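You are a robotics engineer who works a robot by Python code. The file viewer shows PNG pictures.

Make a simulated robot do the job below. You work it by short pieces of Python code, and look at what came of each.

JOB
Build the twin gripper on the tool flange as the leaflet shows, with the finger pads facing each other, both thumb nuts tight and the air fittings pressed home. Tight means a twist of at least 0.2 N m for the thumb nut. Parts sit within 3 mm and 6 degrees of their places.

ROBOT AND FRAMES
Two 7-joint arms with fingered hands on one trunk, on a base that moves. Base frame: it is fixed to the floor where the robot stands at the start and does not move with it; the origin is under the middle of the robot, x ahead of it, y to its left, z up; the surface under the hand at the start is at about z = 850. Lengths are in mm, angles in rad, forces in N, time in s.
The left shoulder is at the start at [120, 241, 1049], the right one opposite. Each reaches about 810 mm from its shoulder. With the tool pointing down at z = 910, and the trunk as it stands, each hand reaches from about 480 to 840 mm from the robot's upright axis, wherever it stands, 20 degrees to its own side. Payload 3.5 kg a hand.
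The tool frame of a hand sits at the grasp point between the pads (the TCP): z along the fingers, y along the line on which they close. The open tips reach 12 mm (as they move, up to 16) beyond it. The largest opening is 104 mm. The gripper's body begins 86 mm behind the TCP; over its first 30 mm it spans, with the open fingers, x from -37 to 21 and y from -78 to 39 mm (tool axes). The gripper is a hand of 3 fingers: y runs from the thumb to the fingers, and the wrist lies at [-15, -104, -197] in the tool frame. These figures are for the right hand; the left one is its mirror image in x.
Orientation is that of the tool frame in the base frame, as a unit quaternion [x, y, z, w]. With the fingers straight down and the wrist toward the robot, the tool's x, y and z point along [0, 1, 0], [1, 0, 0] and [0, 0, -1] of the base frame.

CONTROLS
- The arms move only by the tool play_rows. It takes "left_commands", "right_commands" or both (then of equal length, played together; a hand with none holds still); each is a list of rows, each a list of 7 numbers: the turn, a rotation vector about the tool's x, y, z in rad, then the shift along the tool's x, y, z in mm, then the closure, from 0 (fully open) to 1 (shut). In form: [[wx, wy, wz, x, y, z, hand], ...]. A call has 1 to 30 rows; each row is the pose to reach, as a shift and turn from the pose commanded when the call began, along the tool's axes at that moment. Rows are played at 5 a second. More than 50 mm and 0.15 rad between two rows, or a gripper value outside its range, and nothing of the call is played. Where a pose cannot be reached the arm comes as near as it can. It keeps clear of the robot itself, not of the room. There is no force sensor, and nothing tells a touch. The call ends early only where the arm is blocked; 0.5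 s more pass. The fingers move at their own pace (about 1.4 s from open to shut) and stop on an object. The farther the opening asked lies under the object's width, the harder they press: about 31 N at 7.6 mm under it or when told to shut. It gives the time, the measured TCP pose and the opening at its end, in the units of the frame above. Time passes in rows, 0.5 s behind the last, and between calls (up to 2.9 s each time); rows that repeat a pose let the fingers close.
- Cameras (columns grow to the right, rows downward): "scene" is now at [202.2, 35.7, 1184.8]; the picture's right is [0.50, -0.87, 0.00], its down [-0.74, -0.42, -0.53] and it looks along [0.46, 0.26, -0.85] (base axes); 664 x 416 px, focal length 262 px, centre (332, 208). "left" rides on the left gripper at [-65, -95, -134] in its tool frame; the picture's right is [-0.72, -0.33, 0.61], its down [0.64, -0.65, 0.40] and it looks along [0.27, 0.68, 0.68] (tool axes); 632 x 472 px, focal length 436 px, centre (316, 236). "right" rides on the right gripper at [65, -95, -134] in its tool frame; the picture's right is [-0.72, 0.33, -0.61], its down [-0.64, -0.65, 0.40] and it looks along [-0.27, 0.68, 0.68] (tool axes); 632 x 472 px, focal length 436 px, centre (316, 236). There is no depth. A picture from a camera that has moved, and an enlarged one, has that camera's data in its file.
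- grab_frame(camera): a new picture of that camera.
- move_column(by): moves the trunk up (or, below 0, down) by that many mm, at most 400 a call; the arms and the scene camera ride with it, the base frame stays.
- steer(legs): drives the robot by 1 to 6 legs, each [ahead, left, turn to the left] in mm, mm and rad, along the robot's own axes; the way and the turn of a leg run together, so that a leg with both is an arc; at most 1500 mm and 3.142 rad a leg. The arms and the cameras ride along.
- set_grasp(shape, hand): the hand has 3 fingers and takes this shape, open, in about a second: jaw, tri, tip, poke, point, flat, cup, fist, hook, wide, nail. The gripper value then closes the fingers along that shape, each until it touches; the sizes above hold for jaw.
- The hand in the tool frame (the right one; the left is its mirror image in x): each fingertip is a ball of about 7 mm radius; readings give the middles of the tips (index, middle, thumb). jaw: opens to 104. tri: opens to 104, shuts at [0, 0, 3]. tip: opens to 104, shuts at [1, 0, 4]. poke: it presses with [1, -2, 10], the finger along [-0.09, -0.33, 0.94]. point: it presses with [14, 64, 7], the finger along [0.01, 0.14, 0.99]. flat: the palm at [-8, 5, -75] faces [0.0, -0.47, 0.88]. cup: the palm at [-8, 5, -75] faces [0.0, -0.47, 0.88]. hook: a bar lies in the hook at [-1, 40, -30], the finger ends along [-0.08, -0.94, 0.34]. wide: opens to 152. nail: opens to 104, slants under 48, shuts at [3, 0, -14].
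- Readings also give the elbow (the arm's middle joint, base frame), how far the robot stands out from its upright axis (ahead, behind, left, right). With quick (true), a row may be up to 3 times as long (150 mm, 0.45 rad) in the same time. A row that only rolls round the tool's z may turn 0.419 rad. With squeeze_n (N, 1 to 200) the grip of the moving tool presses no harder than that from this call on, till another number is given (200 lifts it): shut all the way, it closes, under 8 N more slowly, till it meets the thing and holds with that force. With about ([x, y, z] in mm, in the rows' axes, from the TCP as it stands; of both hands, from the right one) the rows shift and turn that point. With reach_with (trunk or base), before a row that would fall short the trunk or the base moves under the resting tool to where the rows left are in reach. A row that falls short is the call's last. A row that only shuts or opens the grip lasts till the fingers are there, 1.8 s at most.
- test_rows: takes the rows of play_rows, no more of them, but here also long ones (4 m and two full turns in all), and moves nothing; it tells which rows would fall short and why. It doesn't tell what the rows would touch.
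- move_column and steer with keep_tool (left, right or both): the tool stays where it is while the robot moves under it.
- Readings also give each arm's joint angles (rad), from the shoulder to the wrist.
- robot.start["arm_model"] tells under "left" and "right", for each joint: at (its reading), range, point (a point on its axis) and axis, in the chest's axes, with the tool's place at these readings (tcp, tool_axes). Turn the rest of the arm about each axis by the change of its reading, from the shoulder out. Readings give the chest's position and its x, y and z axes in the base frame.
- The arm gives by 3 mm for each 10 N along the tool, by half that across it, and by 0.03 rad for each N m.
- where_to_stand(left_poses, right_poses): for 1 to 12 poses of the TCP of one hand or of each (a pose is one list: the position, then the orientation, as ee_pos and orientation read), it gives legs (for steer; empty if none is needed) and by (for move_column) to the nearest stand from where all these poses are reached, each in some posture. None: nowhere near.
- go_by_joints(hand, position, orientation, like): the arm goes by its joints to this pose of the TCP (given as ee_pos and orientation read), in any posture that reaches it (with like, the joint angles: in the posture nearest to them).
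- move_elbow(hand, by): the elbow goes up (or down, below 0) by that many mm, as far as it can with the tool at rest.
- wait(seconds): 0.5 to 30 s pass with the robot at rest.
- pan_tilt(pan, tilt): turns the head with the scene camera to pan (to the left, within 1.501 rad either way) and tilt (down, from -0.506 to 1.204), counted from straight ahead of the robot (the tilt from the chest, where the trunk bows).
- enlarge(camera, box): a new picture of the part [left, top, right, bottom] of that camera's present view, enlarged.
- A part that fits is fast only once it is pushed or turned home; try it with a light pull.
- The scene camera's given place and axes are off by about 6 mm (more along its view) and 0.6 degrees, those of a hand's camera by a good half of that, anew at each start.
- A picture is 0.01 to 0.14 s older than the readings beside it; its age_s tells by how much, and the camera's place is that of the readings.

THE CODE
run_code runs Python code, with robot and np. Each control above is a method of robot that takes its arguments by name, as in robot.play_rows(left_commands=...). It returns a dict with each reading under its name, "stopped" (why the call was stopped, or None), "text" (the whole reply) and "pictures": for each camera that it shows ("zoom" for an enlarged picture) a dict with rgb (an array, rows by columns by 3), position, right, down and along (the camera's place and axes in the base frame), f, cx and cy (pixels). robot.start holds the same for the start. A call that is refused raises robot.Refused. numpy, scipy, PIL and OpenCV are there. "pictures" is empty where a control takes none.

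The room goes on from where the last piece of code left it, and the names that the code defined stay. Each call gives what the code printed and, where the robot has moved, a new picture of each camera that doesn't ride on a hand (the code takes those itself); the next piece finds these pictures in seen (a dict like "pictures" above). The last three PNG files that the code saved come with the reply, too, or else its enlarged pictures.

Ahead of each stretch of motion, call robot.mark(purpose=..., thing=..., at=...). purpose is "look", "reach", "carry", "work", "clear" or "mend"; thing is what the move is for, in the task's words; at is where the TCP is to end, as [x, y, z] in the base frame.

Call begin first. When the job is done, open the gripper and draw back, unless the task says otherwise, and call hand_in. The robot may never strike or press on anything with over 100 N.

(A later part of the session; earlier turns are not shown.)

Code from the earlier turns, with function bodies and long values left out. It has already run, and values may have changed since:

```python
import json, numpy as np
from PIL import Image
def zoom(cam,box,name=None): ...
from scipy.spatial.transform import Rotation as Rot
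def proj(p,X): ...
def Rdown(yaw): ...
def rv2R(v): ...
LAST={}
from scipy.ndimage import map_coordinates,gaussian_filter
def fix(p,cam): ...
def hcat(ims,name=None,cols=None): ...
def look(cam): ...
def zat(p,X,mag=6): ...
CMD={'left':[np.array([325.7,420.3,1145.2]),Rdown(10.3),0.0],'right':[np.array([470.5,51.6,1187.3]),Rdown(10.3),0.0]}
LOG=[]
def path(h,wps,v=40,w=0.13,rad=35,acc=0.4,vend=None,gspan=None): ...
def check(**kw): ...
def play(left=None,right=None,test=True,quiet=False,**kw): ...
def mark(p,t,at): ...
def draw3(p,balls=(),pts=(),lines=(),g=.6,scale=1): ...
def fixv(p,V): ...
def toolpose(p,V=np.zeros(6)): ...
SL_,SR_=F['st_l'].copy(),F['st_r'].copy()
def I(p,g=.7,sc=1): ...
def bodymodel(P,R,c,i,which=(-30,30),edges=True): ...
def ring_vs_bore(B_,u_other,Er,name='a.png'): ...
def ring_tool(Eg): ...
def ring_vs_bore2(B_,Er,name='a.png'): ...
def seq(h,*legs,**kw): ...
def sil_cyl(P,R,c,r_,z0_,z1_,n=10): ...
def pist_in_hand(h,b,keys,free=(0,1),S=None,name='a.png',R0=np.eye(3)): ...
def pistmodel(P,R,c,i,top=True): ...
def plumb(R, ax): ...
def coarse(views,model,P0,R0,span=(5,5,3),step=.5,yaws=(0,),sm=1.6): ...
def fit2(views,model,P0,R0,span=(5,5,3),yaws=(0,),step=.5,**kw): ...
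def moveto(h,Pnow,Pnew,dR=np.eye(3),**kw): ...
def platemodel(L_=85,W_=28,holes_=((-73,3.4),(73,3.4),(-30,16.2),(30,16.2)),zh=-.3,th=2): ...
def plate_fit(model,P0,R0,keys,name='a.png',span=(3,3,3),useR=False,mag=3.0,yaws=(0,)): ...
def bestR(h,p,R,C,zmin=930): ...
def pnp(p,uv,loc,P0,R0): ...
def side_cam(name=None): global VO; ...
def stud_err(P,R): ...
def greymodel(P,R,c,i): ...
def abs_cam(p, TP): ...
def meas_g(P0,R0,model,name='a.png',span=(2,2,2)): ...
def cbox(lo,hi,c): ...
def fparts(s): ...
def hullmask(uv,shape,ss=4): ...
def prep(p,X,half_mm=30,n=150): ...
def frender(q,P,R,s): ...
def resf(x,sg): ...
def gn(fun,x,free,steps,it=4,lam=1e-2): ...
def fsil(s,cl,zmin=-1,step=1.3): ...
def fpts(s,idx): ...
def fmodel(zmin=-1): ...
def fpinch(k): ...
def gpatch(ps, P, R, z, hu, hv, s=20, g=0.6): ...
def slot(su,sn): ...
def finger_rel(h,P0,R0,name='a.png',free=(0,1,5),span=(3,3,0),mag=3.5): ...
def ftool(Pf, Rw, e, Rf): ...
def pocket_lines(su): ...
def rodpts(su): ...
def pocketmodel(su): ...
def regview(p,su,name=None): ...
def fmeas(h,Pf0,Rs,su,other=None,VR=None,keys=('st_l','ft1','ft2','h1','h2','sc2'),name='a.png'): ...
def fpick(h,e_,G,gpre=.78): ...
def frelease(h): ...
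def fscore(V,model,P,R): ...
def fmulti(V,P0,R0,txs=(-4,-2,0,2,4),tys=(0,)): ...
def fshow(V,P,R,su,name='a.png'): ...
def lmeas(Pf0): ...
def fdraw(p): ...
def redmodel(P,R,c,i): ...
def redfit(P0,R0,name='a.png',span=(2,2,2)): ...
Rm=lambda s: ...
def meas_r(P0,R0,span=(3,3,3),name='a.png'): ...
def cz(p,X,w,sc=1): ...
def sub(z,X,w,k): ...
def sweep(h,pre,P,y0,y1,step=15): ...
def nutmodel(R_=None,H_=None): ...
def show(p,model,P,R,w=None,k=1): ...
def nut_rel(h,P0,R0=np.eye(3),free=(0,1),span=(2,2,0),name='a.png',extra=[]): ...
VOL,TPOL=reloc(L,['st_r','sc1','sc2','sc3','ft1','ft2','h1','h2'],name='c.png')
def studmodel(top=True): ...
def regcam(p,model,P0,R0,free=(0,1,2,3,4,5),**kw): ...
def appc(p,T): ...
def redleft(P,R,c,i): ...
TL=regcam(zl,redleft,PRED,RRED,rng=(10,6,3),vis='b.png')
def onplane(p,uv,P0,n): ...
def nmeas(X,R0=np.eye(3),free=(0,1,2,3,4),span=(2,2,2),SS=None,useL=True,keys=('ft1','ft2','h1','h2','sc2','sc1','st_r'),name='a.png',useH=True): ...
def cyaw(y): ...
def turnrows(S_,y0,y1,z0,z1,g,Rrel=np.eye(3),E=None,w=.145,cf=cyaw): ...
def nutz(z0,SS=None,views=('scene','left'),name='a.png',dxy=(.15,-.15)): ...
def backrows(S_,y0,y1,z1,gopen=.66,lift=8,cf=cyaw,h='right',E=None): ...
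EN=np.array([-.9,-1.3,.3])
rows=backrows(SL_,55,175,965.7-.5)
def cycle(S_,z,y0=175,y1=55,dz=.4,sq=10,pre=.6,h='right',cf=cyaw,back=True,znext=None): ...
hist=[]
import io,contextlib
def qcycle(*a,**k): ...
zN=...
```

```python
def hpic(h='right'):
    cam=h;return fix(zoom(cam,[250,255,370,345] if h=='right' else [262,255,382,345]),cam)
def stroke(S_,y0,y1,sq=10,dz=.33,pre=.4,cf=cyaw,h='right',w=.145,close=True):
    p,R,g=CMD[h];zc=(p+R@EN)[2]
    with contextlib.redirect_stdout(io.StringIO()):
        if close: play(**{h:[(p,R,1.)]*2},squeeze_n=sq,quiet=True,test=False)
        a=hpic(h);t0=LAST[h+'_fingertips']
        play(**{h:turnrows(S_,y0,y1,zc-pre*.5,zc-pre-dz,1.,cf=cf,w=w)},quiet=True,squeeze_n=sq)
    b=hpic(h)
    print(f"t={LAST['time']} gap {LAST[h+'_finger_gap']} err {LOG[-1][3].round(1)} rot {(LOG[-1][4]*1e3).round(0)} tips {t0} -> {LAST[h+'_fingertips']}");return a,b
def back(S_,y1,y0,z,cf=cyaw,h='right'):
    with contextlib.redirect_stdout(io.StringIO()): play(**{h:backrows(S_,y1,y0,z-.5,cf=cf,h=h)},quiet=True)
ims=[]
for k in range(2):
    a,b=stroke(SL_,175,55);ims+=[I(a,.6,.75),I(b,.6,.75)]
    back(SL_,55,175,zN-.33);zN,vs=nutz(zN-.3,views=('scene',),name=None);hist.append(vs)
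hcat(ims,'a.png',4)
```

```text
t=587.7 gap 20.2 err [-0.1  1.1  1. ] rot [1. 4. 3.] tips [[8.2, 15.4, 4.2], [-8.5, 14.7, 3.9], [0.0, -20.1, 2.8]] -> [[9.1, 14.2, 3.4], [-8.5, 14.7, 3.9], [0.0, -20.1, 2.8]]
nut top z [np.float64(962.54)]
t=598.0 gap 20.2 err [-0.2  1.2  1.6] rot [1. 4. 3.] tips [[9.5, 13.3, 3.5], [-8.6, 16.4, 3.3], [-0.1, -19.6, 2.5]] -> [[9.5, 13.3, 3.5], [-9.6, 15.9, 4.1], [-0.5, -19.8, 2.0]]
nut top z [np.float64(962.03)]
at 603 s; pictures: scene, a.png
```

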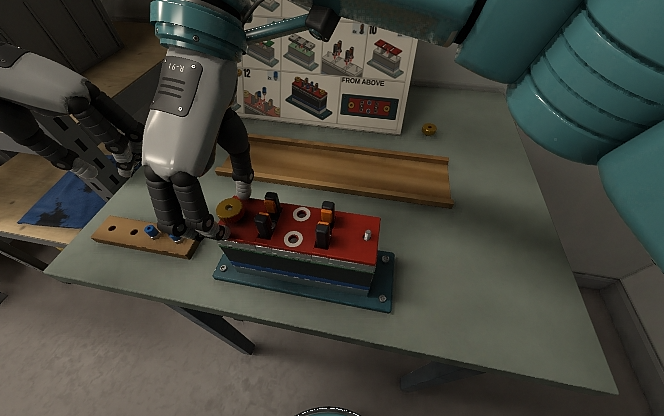

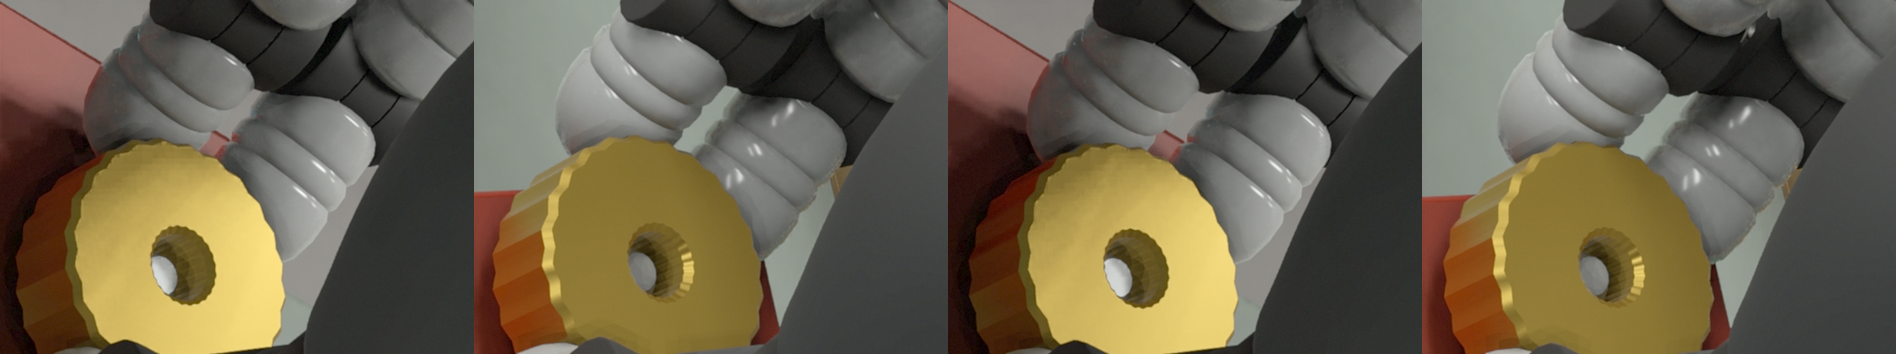

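```python
a,b=stroke(SL_,175,55);hcat([I(a,.6,1.2),I(b,.6,1.2)],'a.png')
```

```text
t=608.2 gap 19.3 err [-0.6  1.2  1.2] rot [6. 5. 5.] tips [[8.8, 13.8, 4.0], [-8.9, 15.0, 3.3], [0.0, -20.3, 1.2]] -> [[9.3, 12.4, 4.4], [-8.9, 14.7, 4.2], [0.2, -20.0, 2.9]]
at 608 s; pictures: scene, a.png
```

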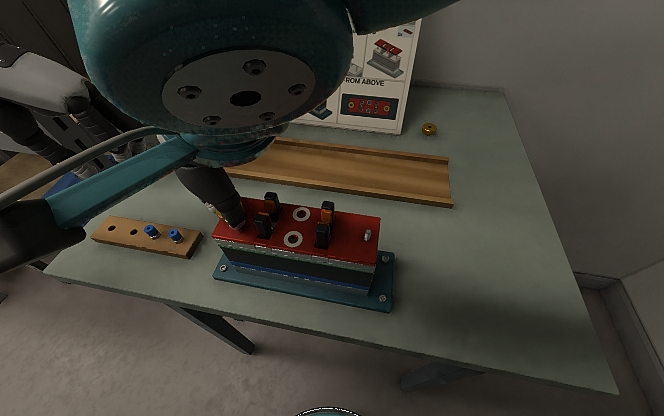

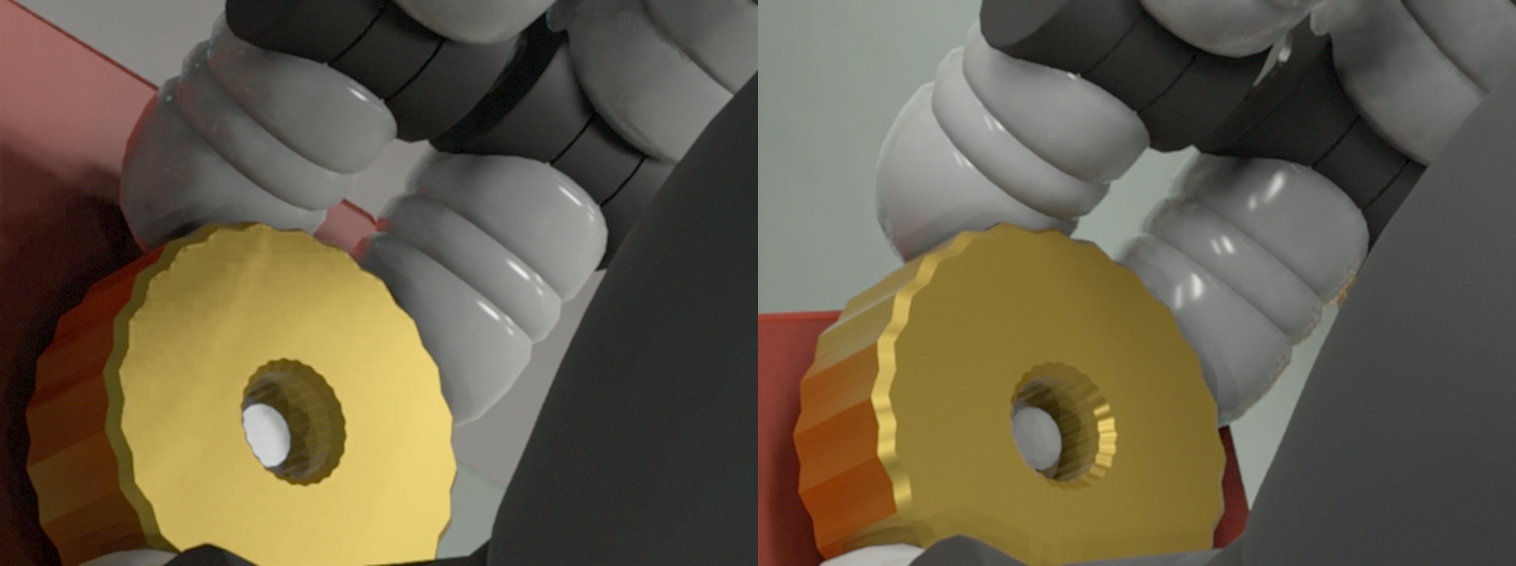

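```python
def knurl(p,vis=False):
    # angle of the knurl in the tool frame, from the rim's outline
    TP=toolpose(p);P,R=fit2([p],nutmodel(),TP[0]+TP[1]@np.array([-.9,-2.3,.3]),TP[1]@np.diag([1,-1,-1.]),span=(2,2,0),free=(0,1,2),quiet=True)
    cl=R.T@(p['position']-P);az=np.arctan2(cl[1],cl[0])
    th=az+np.radians(np.arange(-180,180,1.));rr=np.arange(11.8,15,.03)
    X=P+np.stack([np.outer(np.cos(th),rr),np.outer(np.sin(th),rr),np.full((len(th),len(rr)),-.45)],-1)@R.T;uv=proj(p,X)
    im=p['rgb'].astype(float);y=(im[...,0]+im[...,1]-2*im[...,2])/(im.sum(-1)+30)
    v=map_coordinates(gaussian_filter(y,1),[uv[...,1]-.5,uv[...,0]-.5],order=1,cval=np.nan);d=v[:,:-6]-v[:,6:]
    j=np.nanargmax(np.nan_to_num(d,nan=-1),1);ok=(np.nan_to_num(d,nan=-1).max(1)>.15)&(np.abs(th-az)>np.radians(100))&(j>3)&(j<len(rr)-10);r=rr[j+3]
    out={}
    for N in(20,22,24,26,28):
        A=np.stack([np.ones_like(th),np.cos(th),np.sin(th),np.cos(N*th),np.sin(N*th)],1)[ok];c=np.linalg.lstsq(A,r[ok],rcond=None)[0];out[N]=(round(float(np.hypot(c[3],c[4])),3),round(float(np.degrees(np.arctan2(c[4],c[3]))/N),2))
    return out,(TP[1].T@(P-TP[0])).round(2),int(ok.sum())
print(knurl(a));print(knurl(b))
back(SL_,55,175,961.8);zN,vs=nutz(961.8,views=('scene',),name=None)
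a,b=stroke(SL_,175,55);hcat([I(a,.6,1.2),I(b,.6,1.2)],'a.png');print(knurl(a));print(knurl(b))
```

```text
({20: (0.025, 0.75), 22: (0.035, -1.23), 24: (0.146, -6.13), 26: (0.13, -3.26), 28: (0.04, -3.38)}, array([-0.6 , -1.54,  0.56]), 133)
({20: (0.163, 7.24), 22: (0.129, 6.25), 24: (0.163, -0.27), 26: (0.209, 3.67), 28: (0.191, 3.51)}, array([-1.18, -1.64,  0.01]), 117)
nut top z [np.float64(961.97)]
t=618.7 gap 19.0 err [-2.5  2.4  0.9] rot [ 9.  1. 10.] tips [[8.9, 14.5, 2.9], [-9.1, 15.1, 3.7], [0.4, -20.2, 2.6]] -> [[9.5, 11.7, 3.2], [-9.6, 17.4, 3.9], [0.8, -19.1, 1.9]]
({20: (0.066, -3.37), 22: (0.048, -3.58), 24: (0.209, -1.94), 26: (0.046, -0.83), 28: (0.039, -6.36)}, array([-0.69, -1.45, -0.2 ]), 133)
({20: (0.1, -8.91), 22: (0.075, -7.36), 24: (0.092, 1.19), 26: (0.119, -4.26), 28: (0.181, 4.77)}, array([-3.14, -2.97, -0.63]), 61)
at 619 s; pictures: scene, a.png
```

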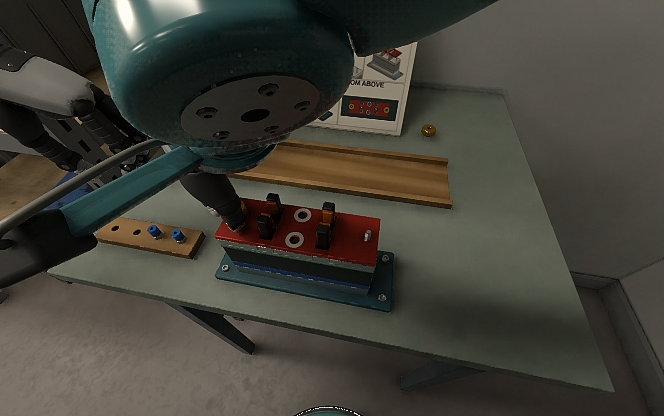

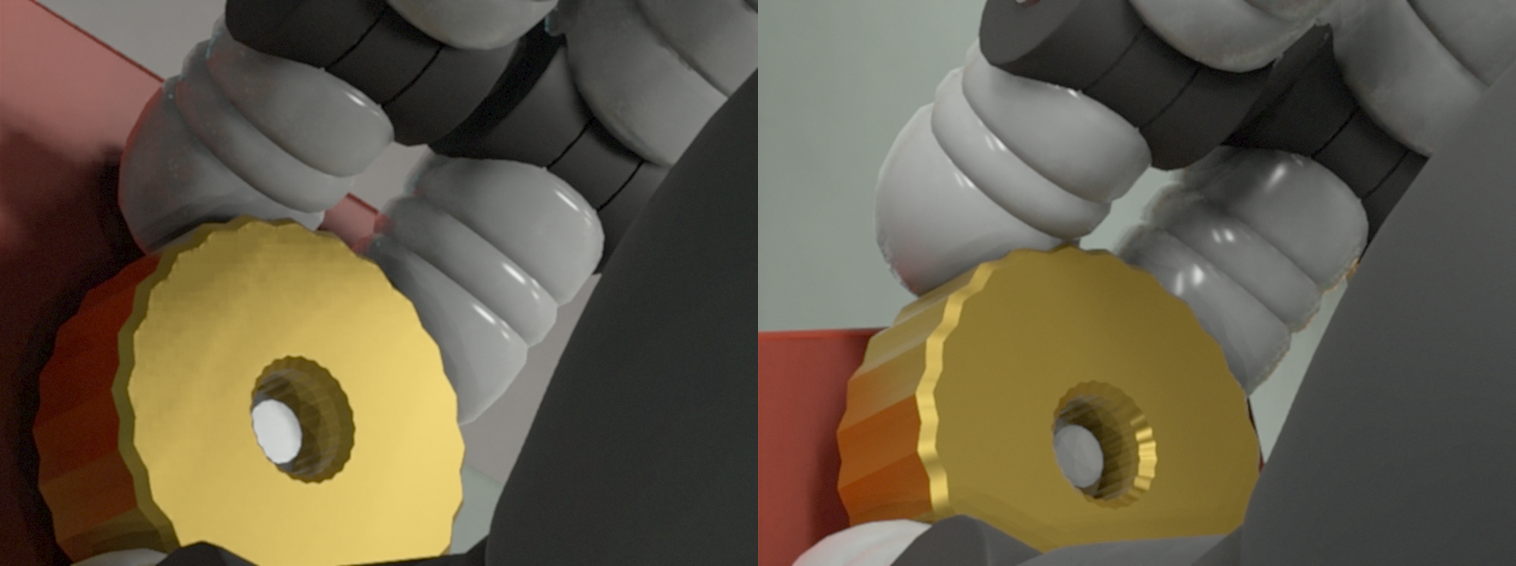

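```python
back(SL_,55,175,961.9);zN,vs=nutz(961.7,views=('scene',),name=None)
def wpics(SS): 
    X=np.r_[SS[:2],zN-3];return zat(look('scene'),X,6),zat(look('left'),X,6)
def crp(z,X,w,k,g=.6):
    u,v=proj(z,X);return I(z,g).crop((int(u-w),int(v-w),int(u+w),int(v+w))).resize((int(2*w*k),int(2*w*k)),Image.LANCZOS)
X=np.r_[SL_[:2],zN-3]
s0,l0=wpics(SL_)
a,b=stroke(SL_,175,160,sq=25,dz=0,pre=0,w=.06)
s1,l1=wpics(SL_)
hcat([crp(s0,X,115,2),crp(l0,X,230,1),I(a,.6,.97).crop((0,0,460,460)),crp(s1,X,115,2),crp(l1,X,230,1),I(b,.6,.97).crop((0,0,460,460))],'a.png',3)
print(knurl(a));print(knurl(b))
```

```text
nut top z [np.float64(961.85)]
t=626.7 gap 17.2 err [ 0.2 -0.6  1. ] rot [0. 0. 4.] tips [[8.8, 13.6, 3.2], [-8.9, 15.5, 2.7], [-0.3, -19.0, 2.1]] -> [[9.9, 12.2, 3.1], [-8.9, 15.5, 2.7], [-3.8, -17.9, 2.3]]
({20: (0.098, 4.92), 22: (0.081, 3.38), 24: (0.113, -6.95), 26: (0.074, -1.29), 28: (0.069, 1.3)}, array([-0.97, -1.56, -0.21]), 125)
({20: (0.051, 4.93), 22: (0.089, 2.38), 24: (0.067, -7.22), 26: (0.092, -2.46), 28: (0.05, -0.41)}, array([-2.01, -0.92,  0.38]), 137)
at 627 s; pictures: scene, a.png
```

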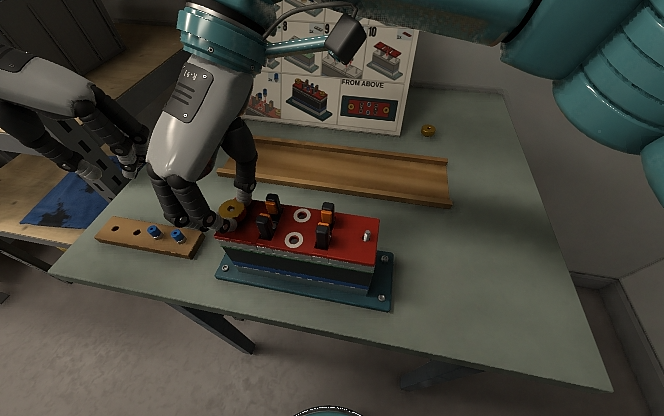

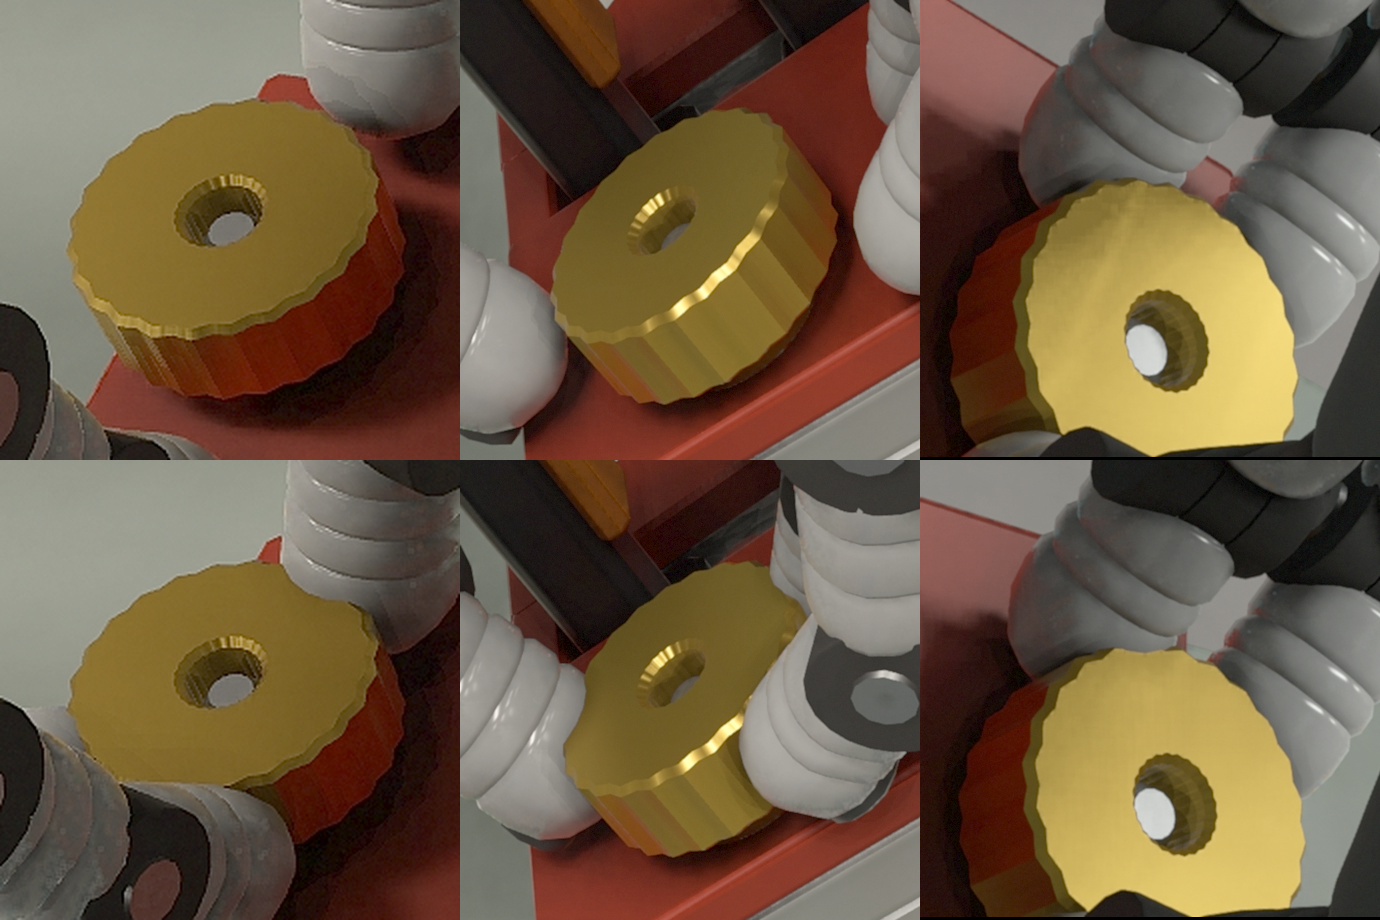

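```python
def kphase(z,SS,zt,show_=None,sector=(20,150)):
    P,R=fit2([z],nutmodel(),np.r_[SS[:2],zt],np.eye(3),span=(1,1,0),step=.25,free=(0,1),quiet=True)
    th=np.radians(np.arange(sector[0],sector[1],.5));rr=np.arange(12.2,14.8,.02)
    X=P+np.stack([np.outer(np.cos(th),rr),np.outer(np.sin(th),rr),np.full((len(th),len(rr)),-.4)],-1);uv=proj(z,X)
    im=z['rgb'].astype(float);y=(im[...,0]+im[...,1]-2*im[...,2])/(im.sum(-1)+30)
    v=map_coordinates(gaussian_filter(y,.6),[uv[...,1]-.5,uv[...,0]-.5],order=1)
    lo=v[:,-12:].mean(1);hi=v[:,:12].mean(1);r=rr[0]+.02*((v-lo[:,None])/(hi-lo+1e-6)[:,None]).clip(0,1).sum(1);ok=(hi-lo)>.3
    A=np.stack([np.ones_like(th),np.cos(th),np.sin(th),np.cos(24*th),np.sin(24*th)],1)[ok];c=np.linalg.lstsq(A,r[ok],rcond=None)[0]
    return round(float(np.degrees(np.arctan2(c[4],c[3]))/24),2),round(float(np.hypot(c[3],c[4])),3),int(ok.sum())
print(kphase(s0,SL_,zN),kphase(s1,SL_,zN))
a,b=stroke(SL_,160,150,sq=25,dz=0,pre=0,w=.05,close=False)
s2,l2=wpics(SL_);print(kphase(s2,SL_,zN))
hcat([crp(s2,X,115,2),crp(l2,X,230,1),I(b,.6,.97).crop((0,0,460,460))],'a.png',3)
```

```text
(4.06, 0.159, 260) (3.81, 0.133, 260)
t=628.2 gap 16.8 err [-0.1 -0.3  0.9] rot [-4.  2.  9.] tips [[9.9, 12.2, 3.1], [-8.9, 15.5, 2.7], [-3.8, -17.9, 2.3]] -> [[8.8, 13.2, 2.6], [-8.9, 15.5, 2.7], [-2.7, -18.9, 2.0]]
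(-6.7, 0.159, 260)
at 628 s; pictures: scene, a.png
```

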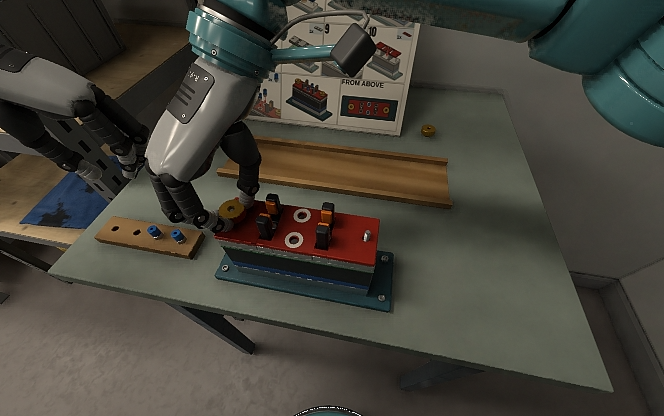

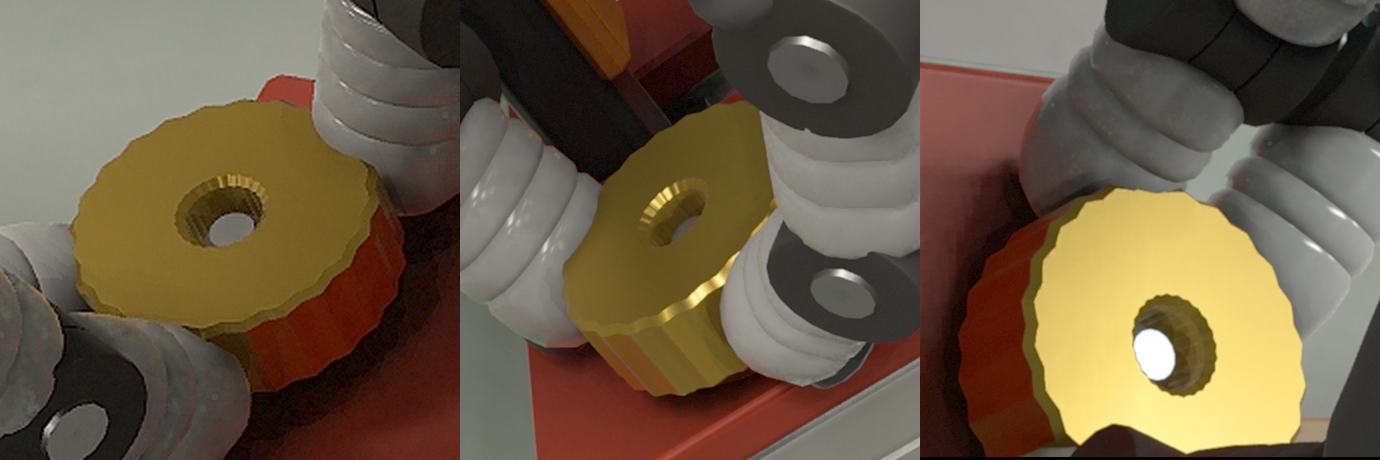

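```python
def tstep(SS,y0,y1,ph,sq=25,close=False,w=.06,cf=cyaw,sector=(20,150)):
    a,b=stroke(SS,y0,y1,sq=sq,dz=0,pre=0,w=w,close=close,cf=cf)
    s2,l2=wpics(SS);k=kphase(s2,SS,zN,sector=sector);X=np.r_[SS[:2],zN-3]
    print('phase',k,'lag of nut behind hand (mod 15)',round((k[0]-ph-(y1-y0)+7.5)%15-7.5,1))
    hcat([crp(s2,X,115,2),crp(l2,X,230,1),I(b,.6,.97).crop((0,0,460,460))],'a.png',3);return k[0]
ph=tstep(SL_,150,128,-6.7,sector=(10,110))
```

```text
t=630.2 gap 16.8 err [-1.3  0.5 -1.1] rot [-3.  1.  9.] tips [[8.8, 13.2, 2.6], [-8.9, 15.5, 2.7], [-2.7, -18.9, 2.0]] -> [[8.8, 13.2, 2.6], [-8.9, 15.5, 2.7], [-2.7, -18.9, 2.0]]
phase (1.27, 0.171, 186) lag of nut behind hand (mod 15) -0.0
at 630 s; pictures: scene, a.png
```

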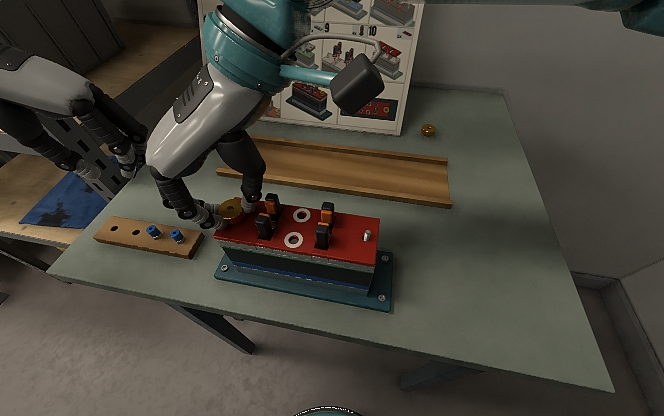

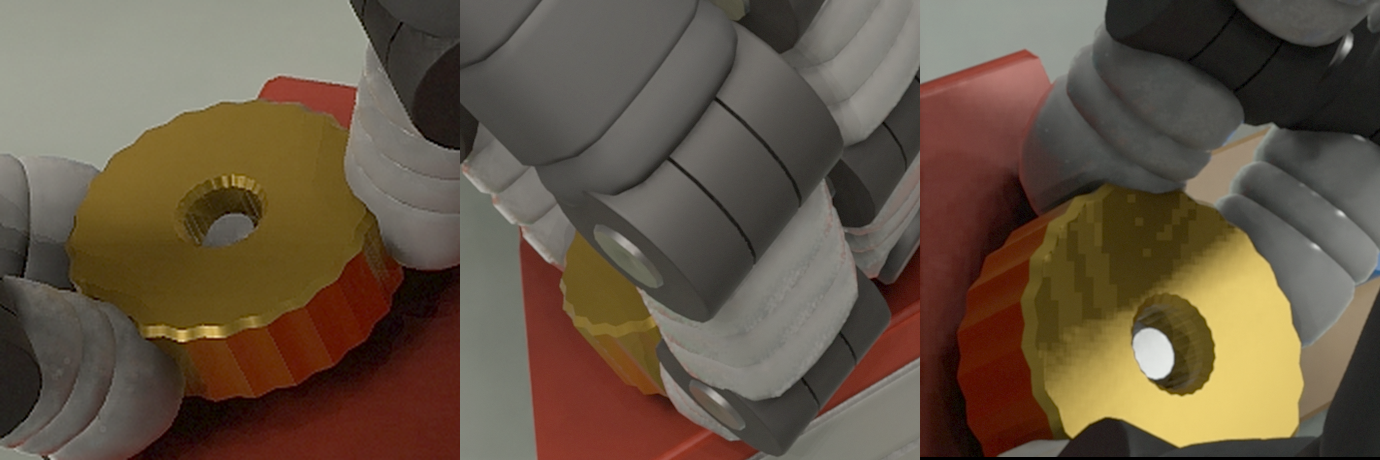

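```python
S=look('scene');H=look('right')
z=zat(S,SL_+[5,-25,10],6)
def fdraw2(p,sc=1.4,g=.5):
    pts=[]
    for su in(-1,1):
        for sn in(-1,1):
            P,R=slot(su,sn);pts+=list(P+fmodel(16)(P,R,p['position'],0)[0]@R.T)[::2]
    return draw3(p,pts=pts,g=g,scale=sc)
hcat([fdraw2(z),I(zat(H,SL_+[5,-30,10],2.2),.5,1.3)],'a.png')
print([(round(l[1]),(l[4]*1e3).round(0)[2]) for l in LOG[-24:]])
```

```text
[(548, np.float64(6.0)), (553, np.float64(4.0)), (558, np.float64(6.0)), (562, np.float64(4.0)), (567, np.float64(-0.0)), (572, np.float64(7.0)), (577, np.float64(3.0)), (582, np.float64(1.0)), (584, np.float64(1.0)), (588, np.float64(3.0)), (593, np.float64(4.0)), (594, np.float64(1.0)), (598, np.float64(3.0)), (603, np.float64(1.0)), (604, np.float64(1.0)), (608, np.float64(5.0)), (613, np.float64(7.0)), (615, np.float64(4.0)), (619, np.float64(10.0)), (624, np.float64(1.0)), (625, np.float64(-0.0)), (627, np.float64(4.0)), (628, np.float64(9.0)), (630, np.float64(9.0))]
at 630 s; pictures: a.png
```

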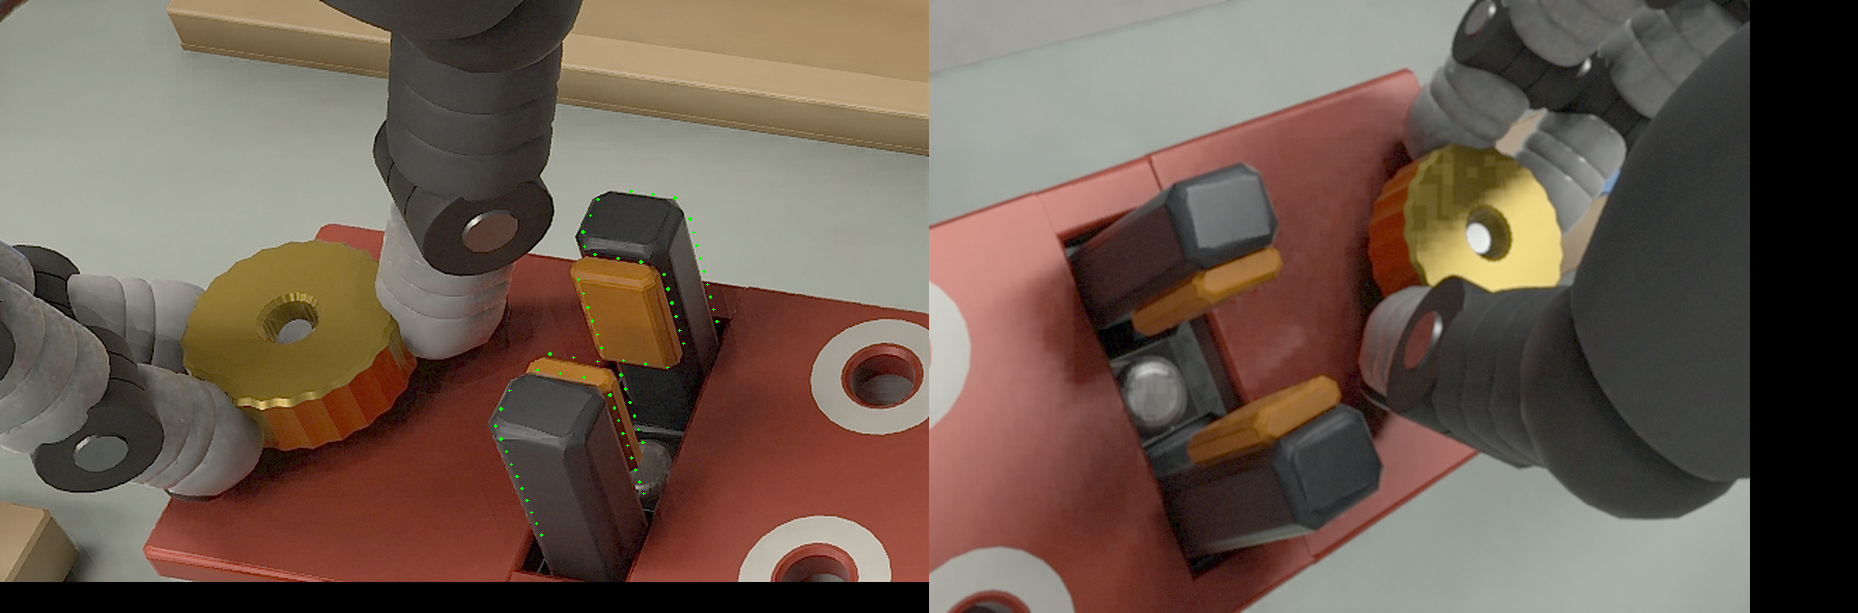

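```python
p,R,g=CMD['right'];pt=p+[-1.5,.8,0]
for nm,uv in(('cap',(490,230)),('outer',(553,210)),('low',(470,275)),('lowouter',(525,258))):
    W=onplane(z,np.array(uv)/1.4,pt+R[:,0]*6,R[:,0]);print(nm,(R.T@(W-pt)).round(1),'radius',np.linalg.norm(W[:2]-SL_[:2]).round(1),'z',W[2].round(1))
```

```text
cap [  6.  -28.8 -13. ] radius 28.3 z 974.7
outer [  6.  -36.8 -13.4] radius 36.1 z 975.1
low [  6.  -24.6  -6.1] radius 24.3 z 967.8
lowouter [  6.  -31.6  -6.3] radius 31.1 z 968.0
at 630 s; pictures: none, as the robot has not moved
```

```python
ph=tstep(SL_,128,102,ph,sector=(-10,70))
```

```text
t=633.2 gap 12.4 err [-3.6  3.1  0.5] rot [3. 6. 5.] tips [[8.8, 13.2, 2.6], [-8.9, 15.5, 2.7], [-2.7, -18.9, 2.0]] -> [[8.0, 8.1, 2.2], [-8.5, 12.5, 3.3], [13.7, 1.8, -4.1]]
phase (0.0, 0.0, 0) lag of nut behind hand (mod 15) -5.3
at 633 s; pictures: scene, a.png
```

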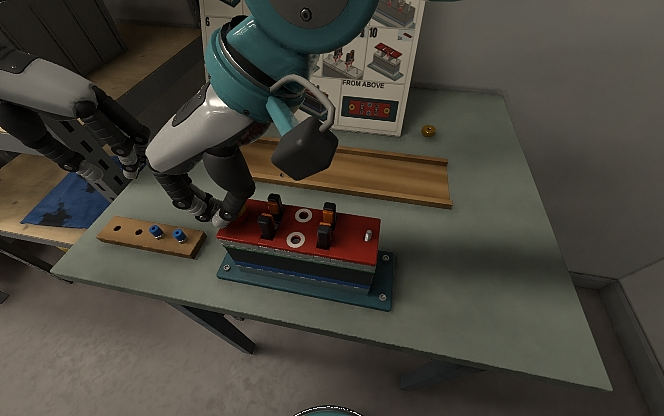

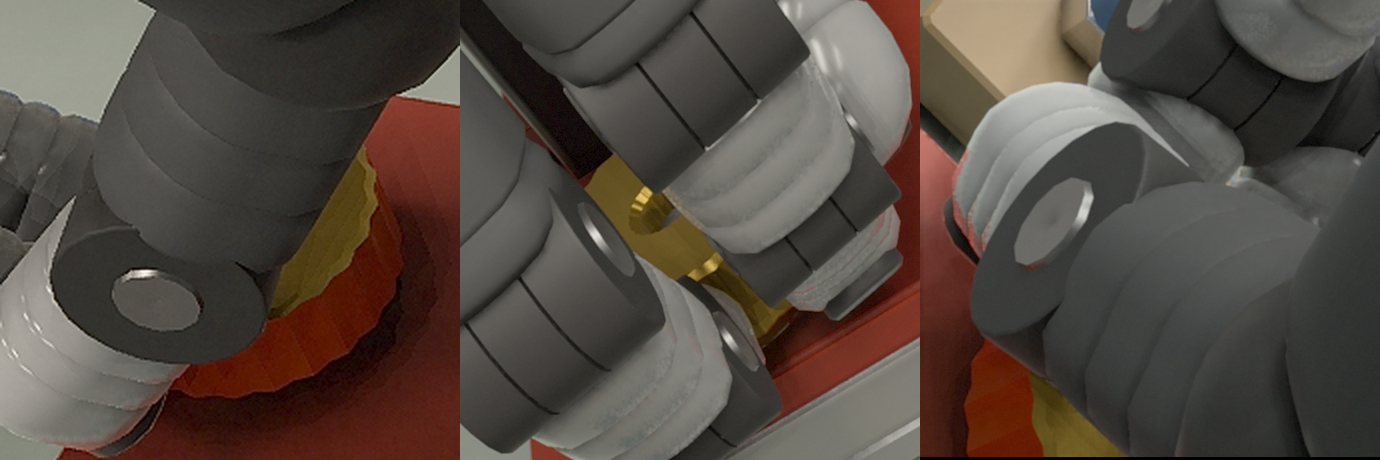

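```python
p,R,g=CMD['right']
k_now=None
mark('mend','thumb nut',p+[0,0,16])
play(right=[(p+[0,0,1.5],R,1.),(p+[0,0,5],R,.97),(p+[0,0,10],R,.93),(p+[0,0,15],R,.86),(p+[0,0,16],R,.72)],squeeze_n=4,test=False)
s3,l3=wpics(SL_);print(kphase(s3,SL_,zN,sector=(10,110)))
S=look('scene')
hcat([crp(s3,X,115,2),I(zat(S,SL_+[5,-15,10],5),.6,1.1)],'a.png')
```

```text
t=635.4 n=5 right cmd [278.7 254.1 977.7] err [1.  0.2 0.4] rot [-0.  4.  1.] gap 28.6 tips [[9.2, 21.8, 4.0], [-9.5, 21.1, 4.0], [0.4, -22.4, 3.2]] elbow [337.2, -121.6, 1220.5] q [2.484, 0.106, -1.768, 1.785, 2.224, -0.705, -0.082]
{"right joints allow a turn about the tool's z of": [1.745, -1.571]}
(-7.34, 0.159, 186)
at 635 s; pictures: scene, a.png
```

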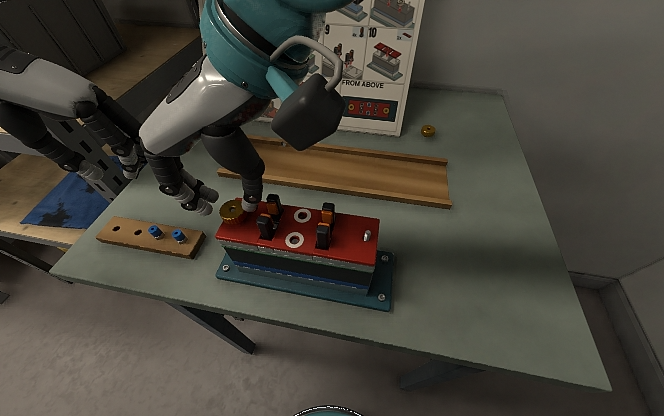

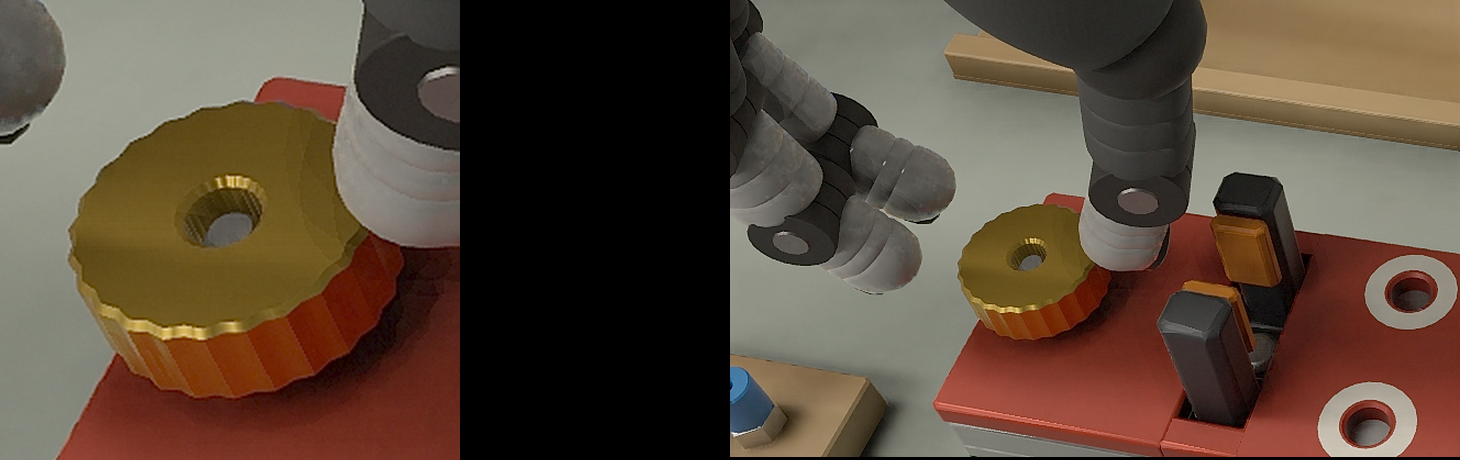

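```python
p,R,g=CMD['right'];zN=961.7
EN=np.array([-.9,-1.8,-.3])
R1_=Rdown(172);tgt=np.r_[SL_[:2],zN-.6]+cyaw(172)-R1_@EN
mark('work','thumb nut',tgt)
play(right=path('right',[(tgt+[0,0,14],165,.64),(tgt,172,.64)],v=8,w=.14,rad=3,vend=2),squeeze_n=200,quiet=True)
def state(SS,sector=(20,130),h='right'):
    S=look('scene');z=zat(S,np.r_[SS[:2],zN-3],6);k=kphase(z,SS,zN,sector=sector)
    p=hpic(h);TP=toolpose(p);P,R=fit2([p],nutmodel(),TP[0]+TP[1]@np.array([-1.5,-1.8,-.3]),TP[1]@np.diag([1,-1,-1.]),span=(4,3,0),free=(0,1),quiet=True)
    c=CMD[h];print('phase',k,'nut in tool',(TP[1].T@(P-TP[0])).round(2),'cmd',(c[1].T@(np.r_[SS[:2],zN]-c[0])).round(2),'err(tool)',(c[1].T@LOG[-1][3]).round(1),'rot',(LOG[-1][4]*1e3).round(0),'gap',LAST[h+'_finger_gap'],LAST[h+'_fingertips'])
    return [crp(z,np.r_[SS[:2],zN-3],115,1.6),I(p,.6,.78).crop((0,0,368,368))]
ims=state(SL_)
play(right=[(tgt,R1_,1.)]*2,squeeze_n=200,quiet=True,test=False);ims+=state(SL_)
hcat(ims,'a.png',4)
```

```text
{"right joints allow a turn about the tool's z of": [2.793, -0.349]}
phase (-6.78, 0.171, 220) nut in tool [-0.82 -1.49 -0.3 ] cmd [-0.71 -0.12 -0.9 ] err(tool) [-0.2 -0.6 -0.2] rot [ 6. -0.  2.] gap 35.3 [[8.5, 25.9, 4.2], [-9.2, 25.7, 3.7], [0.6, -26.2, 3.3]]
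{"right joints allow a turn about the tool's z of": [2.793, -0.349]}
phase (-6.17, 0.169, 176) nut in tool [-0.45 -0.99 -0.31] cmd [-0.71 -0.12 -0.9 ] err(tool) [-0.7 -0.9  0. ] rot [ 5. -3. -0.] gap 14.1 [[11.7, 12.9, 3.3], [-8.0, 14.3, 3.3], [0.6, -17.5, 2.3]]
at 640 s; pictures: scene, a.png
```

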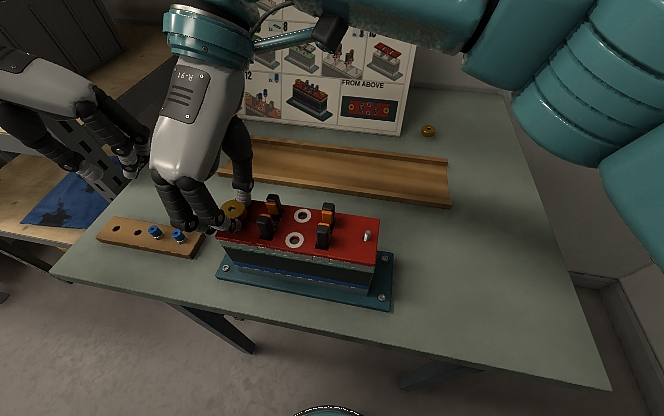

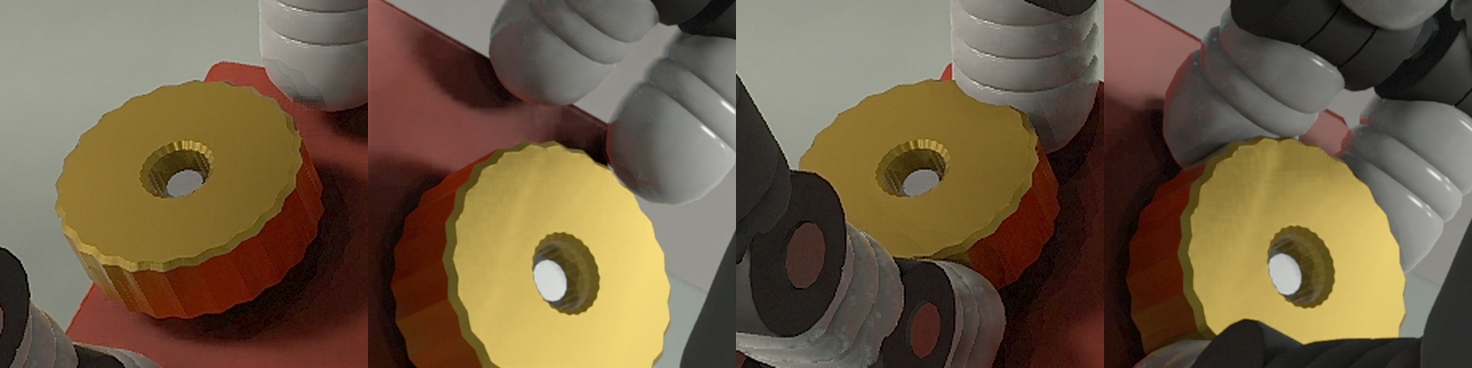

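```python
def wind(SS,y,sx,cf=cyaw,h='right',sector=(20,130),zoff=-.6):
    R=Rdown(y);p=np.r_[SS[:2],zN+zoff]+cf(y)-R@EN+R[:,0]*sx
    with contextlib.redirect_stdout(io.StringIO()): play(**{h:path(h,[(p,R,1.)],v=2,w=.06)},quiet=True)
    print(y,sx,end=' ');return state(SS,sector,h)
ims=wind(SL_,166,-1.)
ims+=wind(SL_,160,-2.)
hcat(ims,'a.png',4)
```

```text
166 -1.0 phase (-6.72, 0.149, 194) nut in tool [-0.66 -0.81 -0.3 ] cmd [ 0.37 -0.14 -0.9 ] err(tool) [ 0.4 -1.1  0.1] rot [-2. -4.  1.] gap 13.5 [[11.7, 12.9, 3.3], [-7.3, 14.6, 3.7], [-0.6, -18.1, 2.7]]
160 -2.0 phase (-7.46, 0.164, 220) nut in tool [-1.07 -0.9  -0.3 ] cmd [ 1.46 -0.16 -0.9 ] err(tool) [ 1.6 -0.9  0.3] rot [ 0.  0. 14.] gap 13.1 [[11.7, 12.9, 3.3], [-7.3, 14.6, 3.7], [-1.8, -18.0, 2.8]]
at 642 s; pictures: scene, a.png
```

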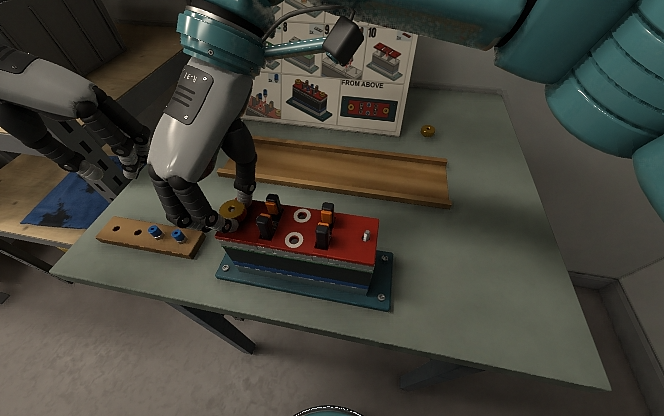

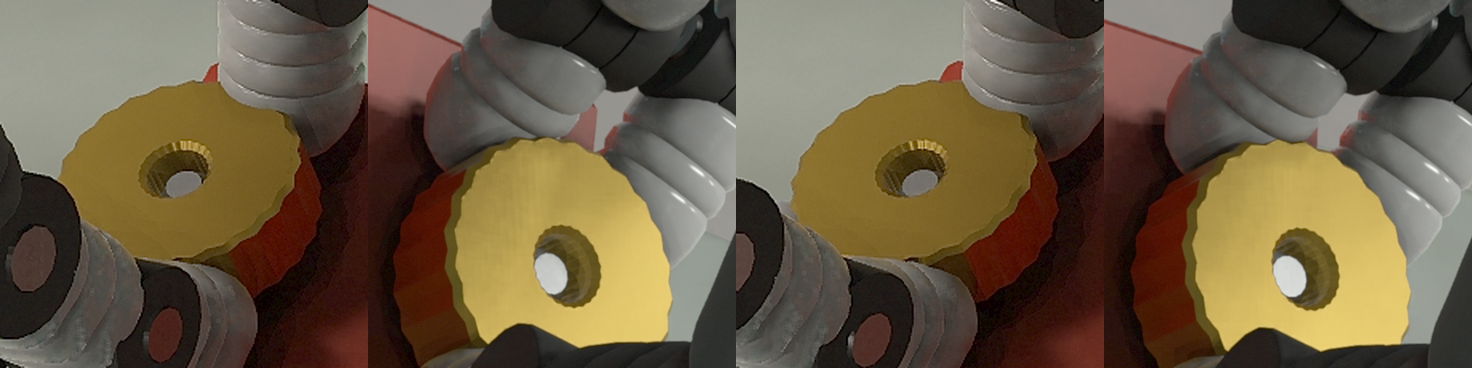

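```python
ims=wind(SL_,154,-3.)
hcat(ims,'a.png',4)
```

```text
154 -3.0 phase (6.28, 0.172, 220) nut in tool [-2.32 -0.98 -0.3 ] cmd [ 2.54 -0.18 -0.9 ] err(tool) [ 3.9 -0.5  0.2] rot [-4. -0. 24.] gap 13.5 [[9.2, 11.0, 4.1], [-7.3, 14.6, 3.7], [-4.2, -17.2, 2.5]]
at 643 s; pictures: scene, a.png
```

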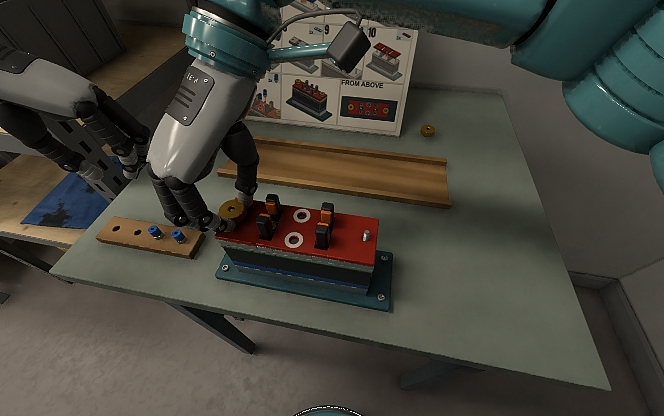

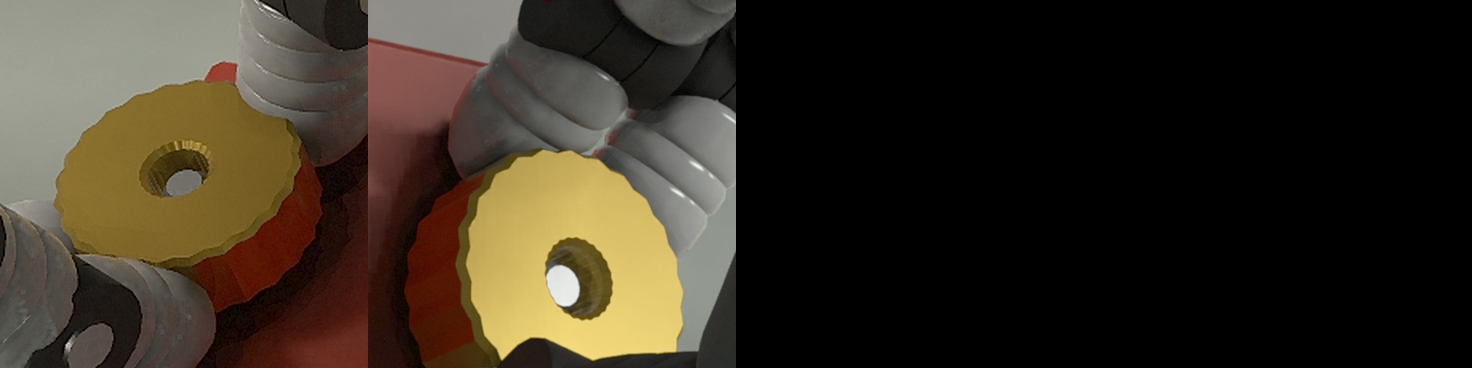

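```python
p,R,g=CMD['right'];p1=p+R[:,0]*3
mark('clear','thumb nut',p1+[0,0,50])
play(right=[(p,R,.62),(p1,R,.6)],test=False,quiet=True)
ims=state(SL_);hcat(ims,'a.png')
pre=[(p1+[0,0,50],R,.6),(np.array([420,120,1000.]),Rdown(120),.6),(np.array([330,100,1000.]),Rdown(150),.6)]
sweep('right',pre,np.r_[SR_[:2],963.],150,290,10)
```

```text
{"right joints allow a turn about the tool's z of": [2.618, -0.698]}
phase (6.66, 0.166, 220) nut in tool [-0.94 -1.68 -0.3 ] cmd [-0.46 -0.18 -0.9 ] err(tool) [-1.1  0.8 -1.3] rot [-3. -2.  2.] gap 41.6 [[9.7, 28.2, 4.0], [-8.2, 28.0, 3.5], [0.5, -28.7, 3.1]]
right [293. 109. 963.] 150 290 npre 3 step 10 -> right hand would fall short: row 18 (row 18: joint 6, 7 at its end (1 is at the shoulder); short by 1.0 mm and 0.087 rad; another posture of the arm reaches the last pose; with reach_with the robot looks for a place from which the rows are in reach)
right fingertips at the last pose, as now bent (base frame): [[311.0, 86.0, 960.0], [295.0, 79.0, 960.0], [284.0, 135.0, 961.0]]
at 645 s; pictures: scene, a.png
```

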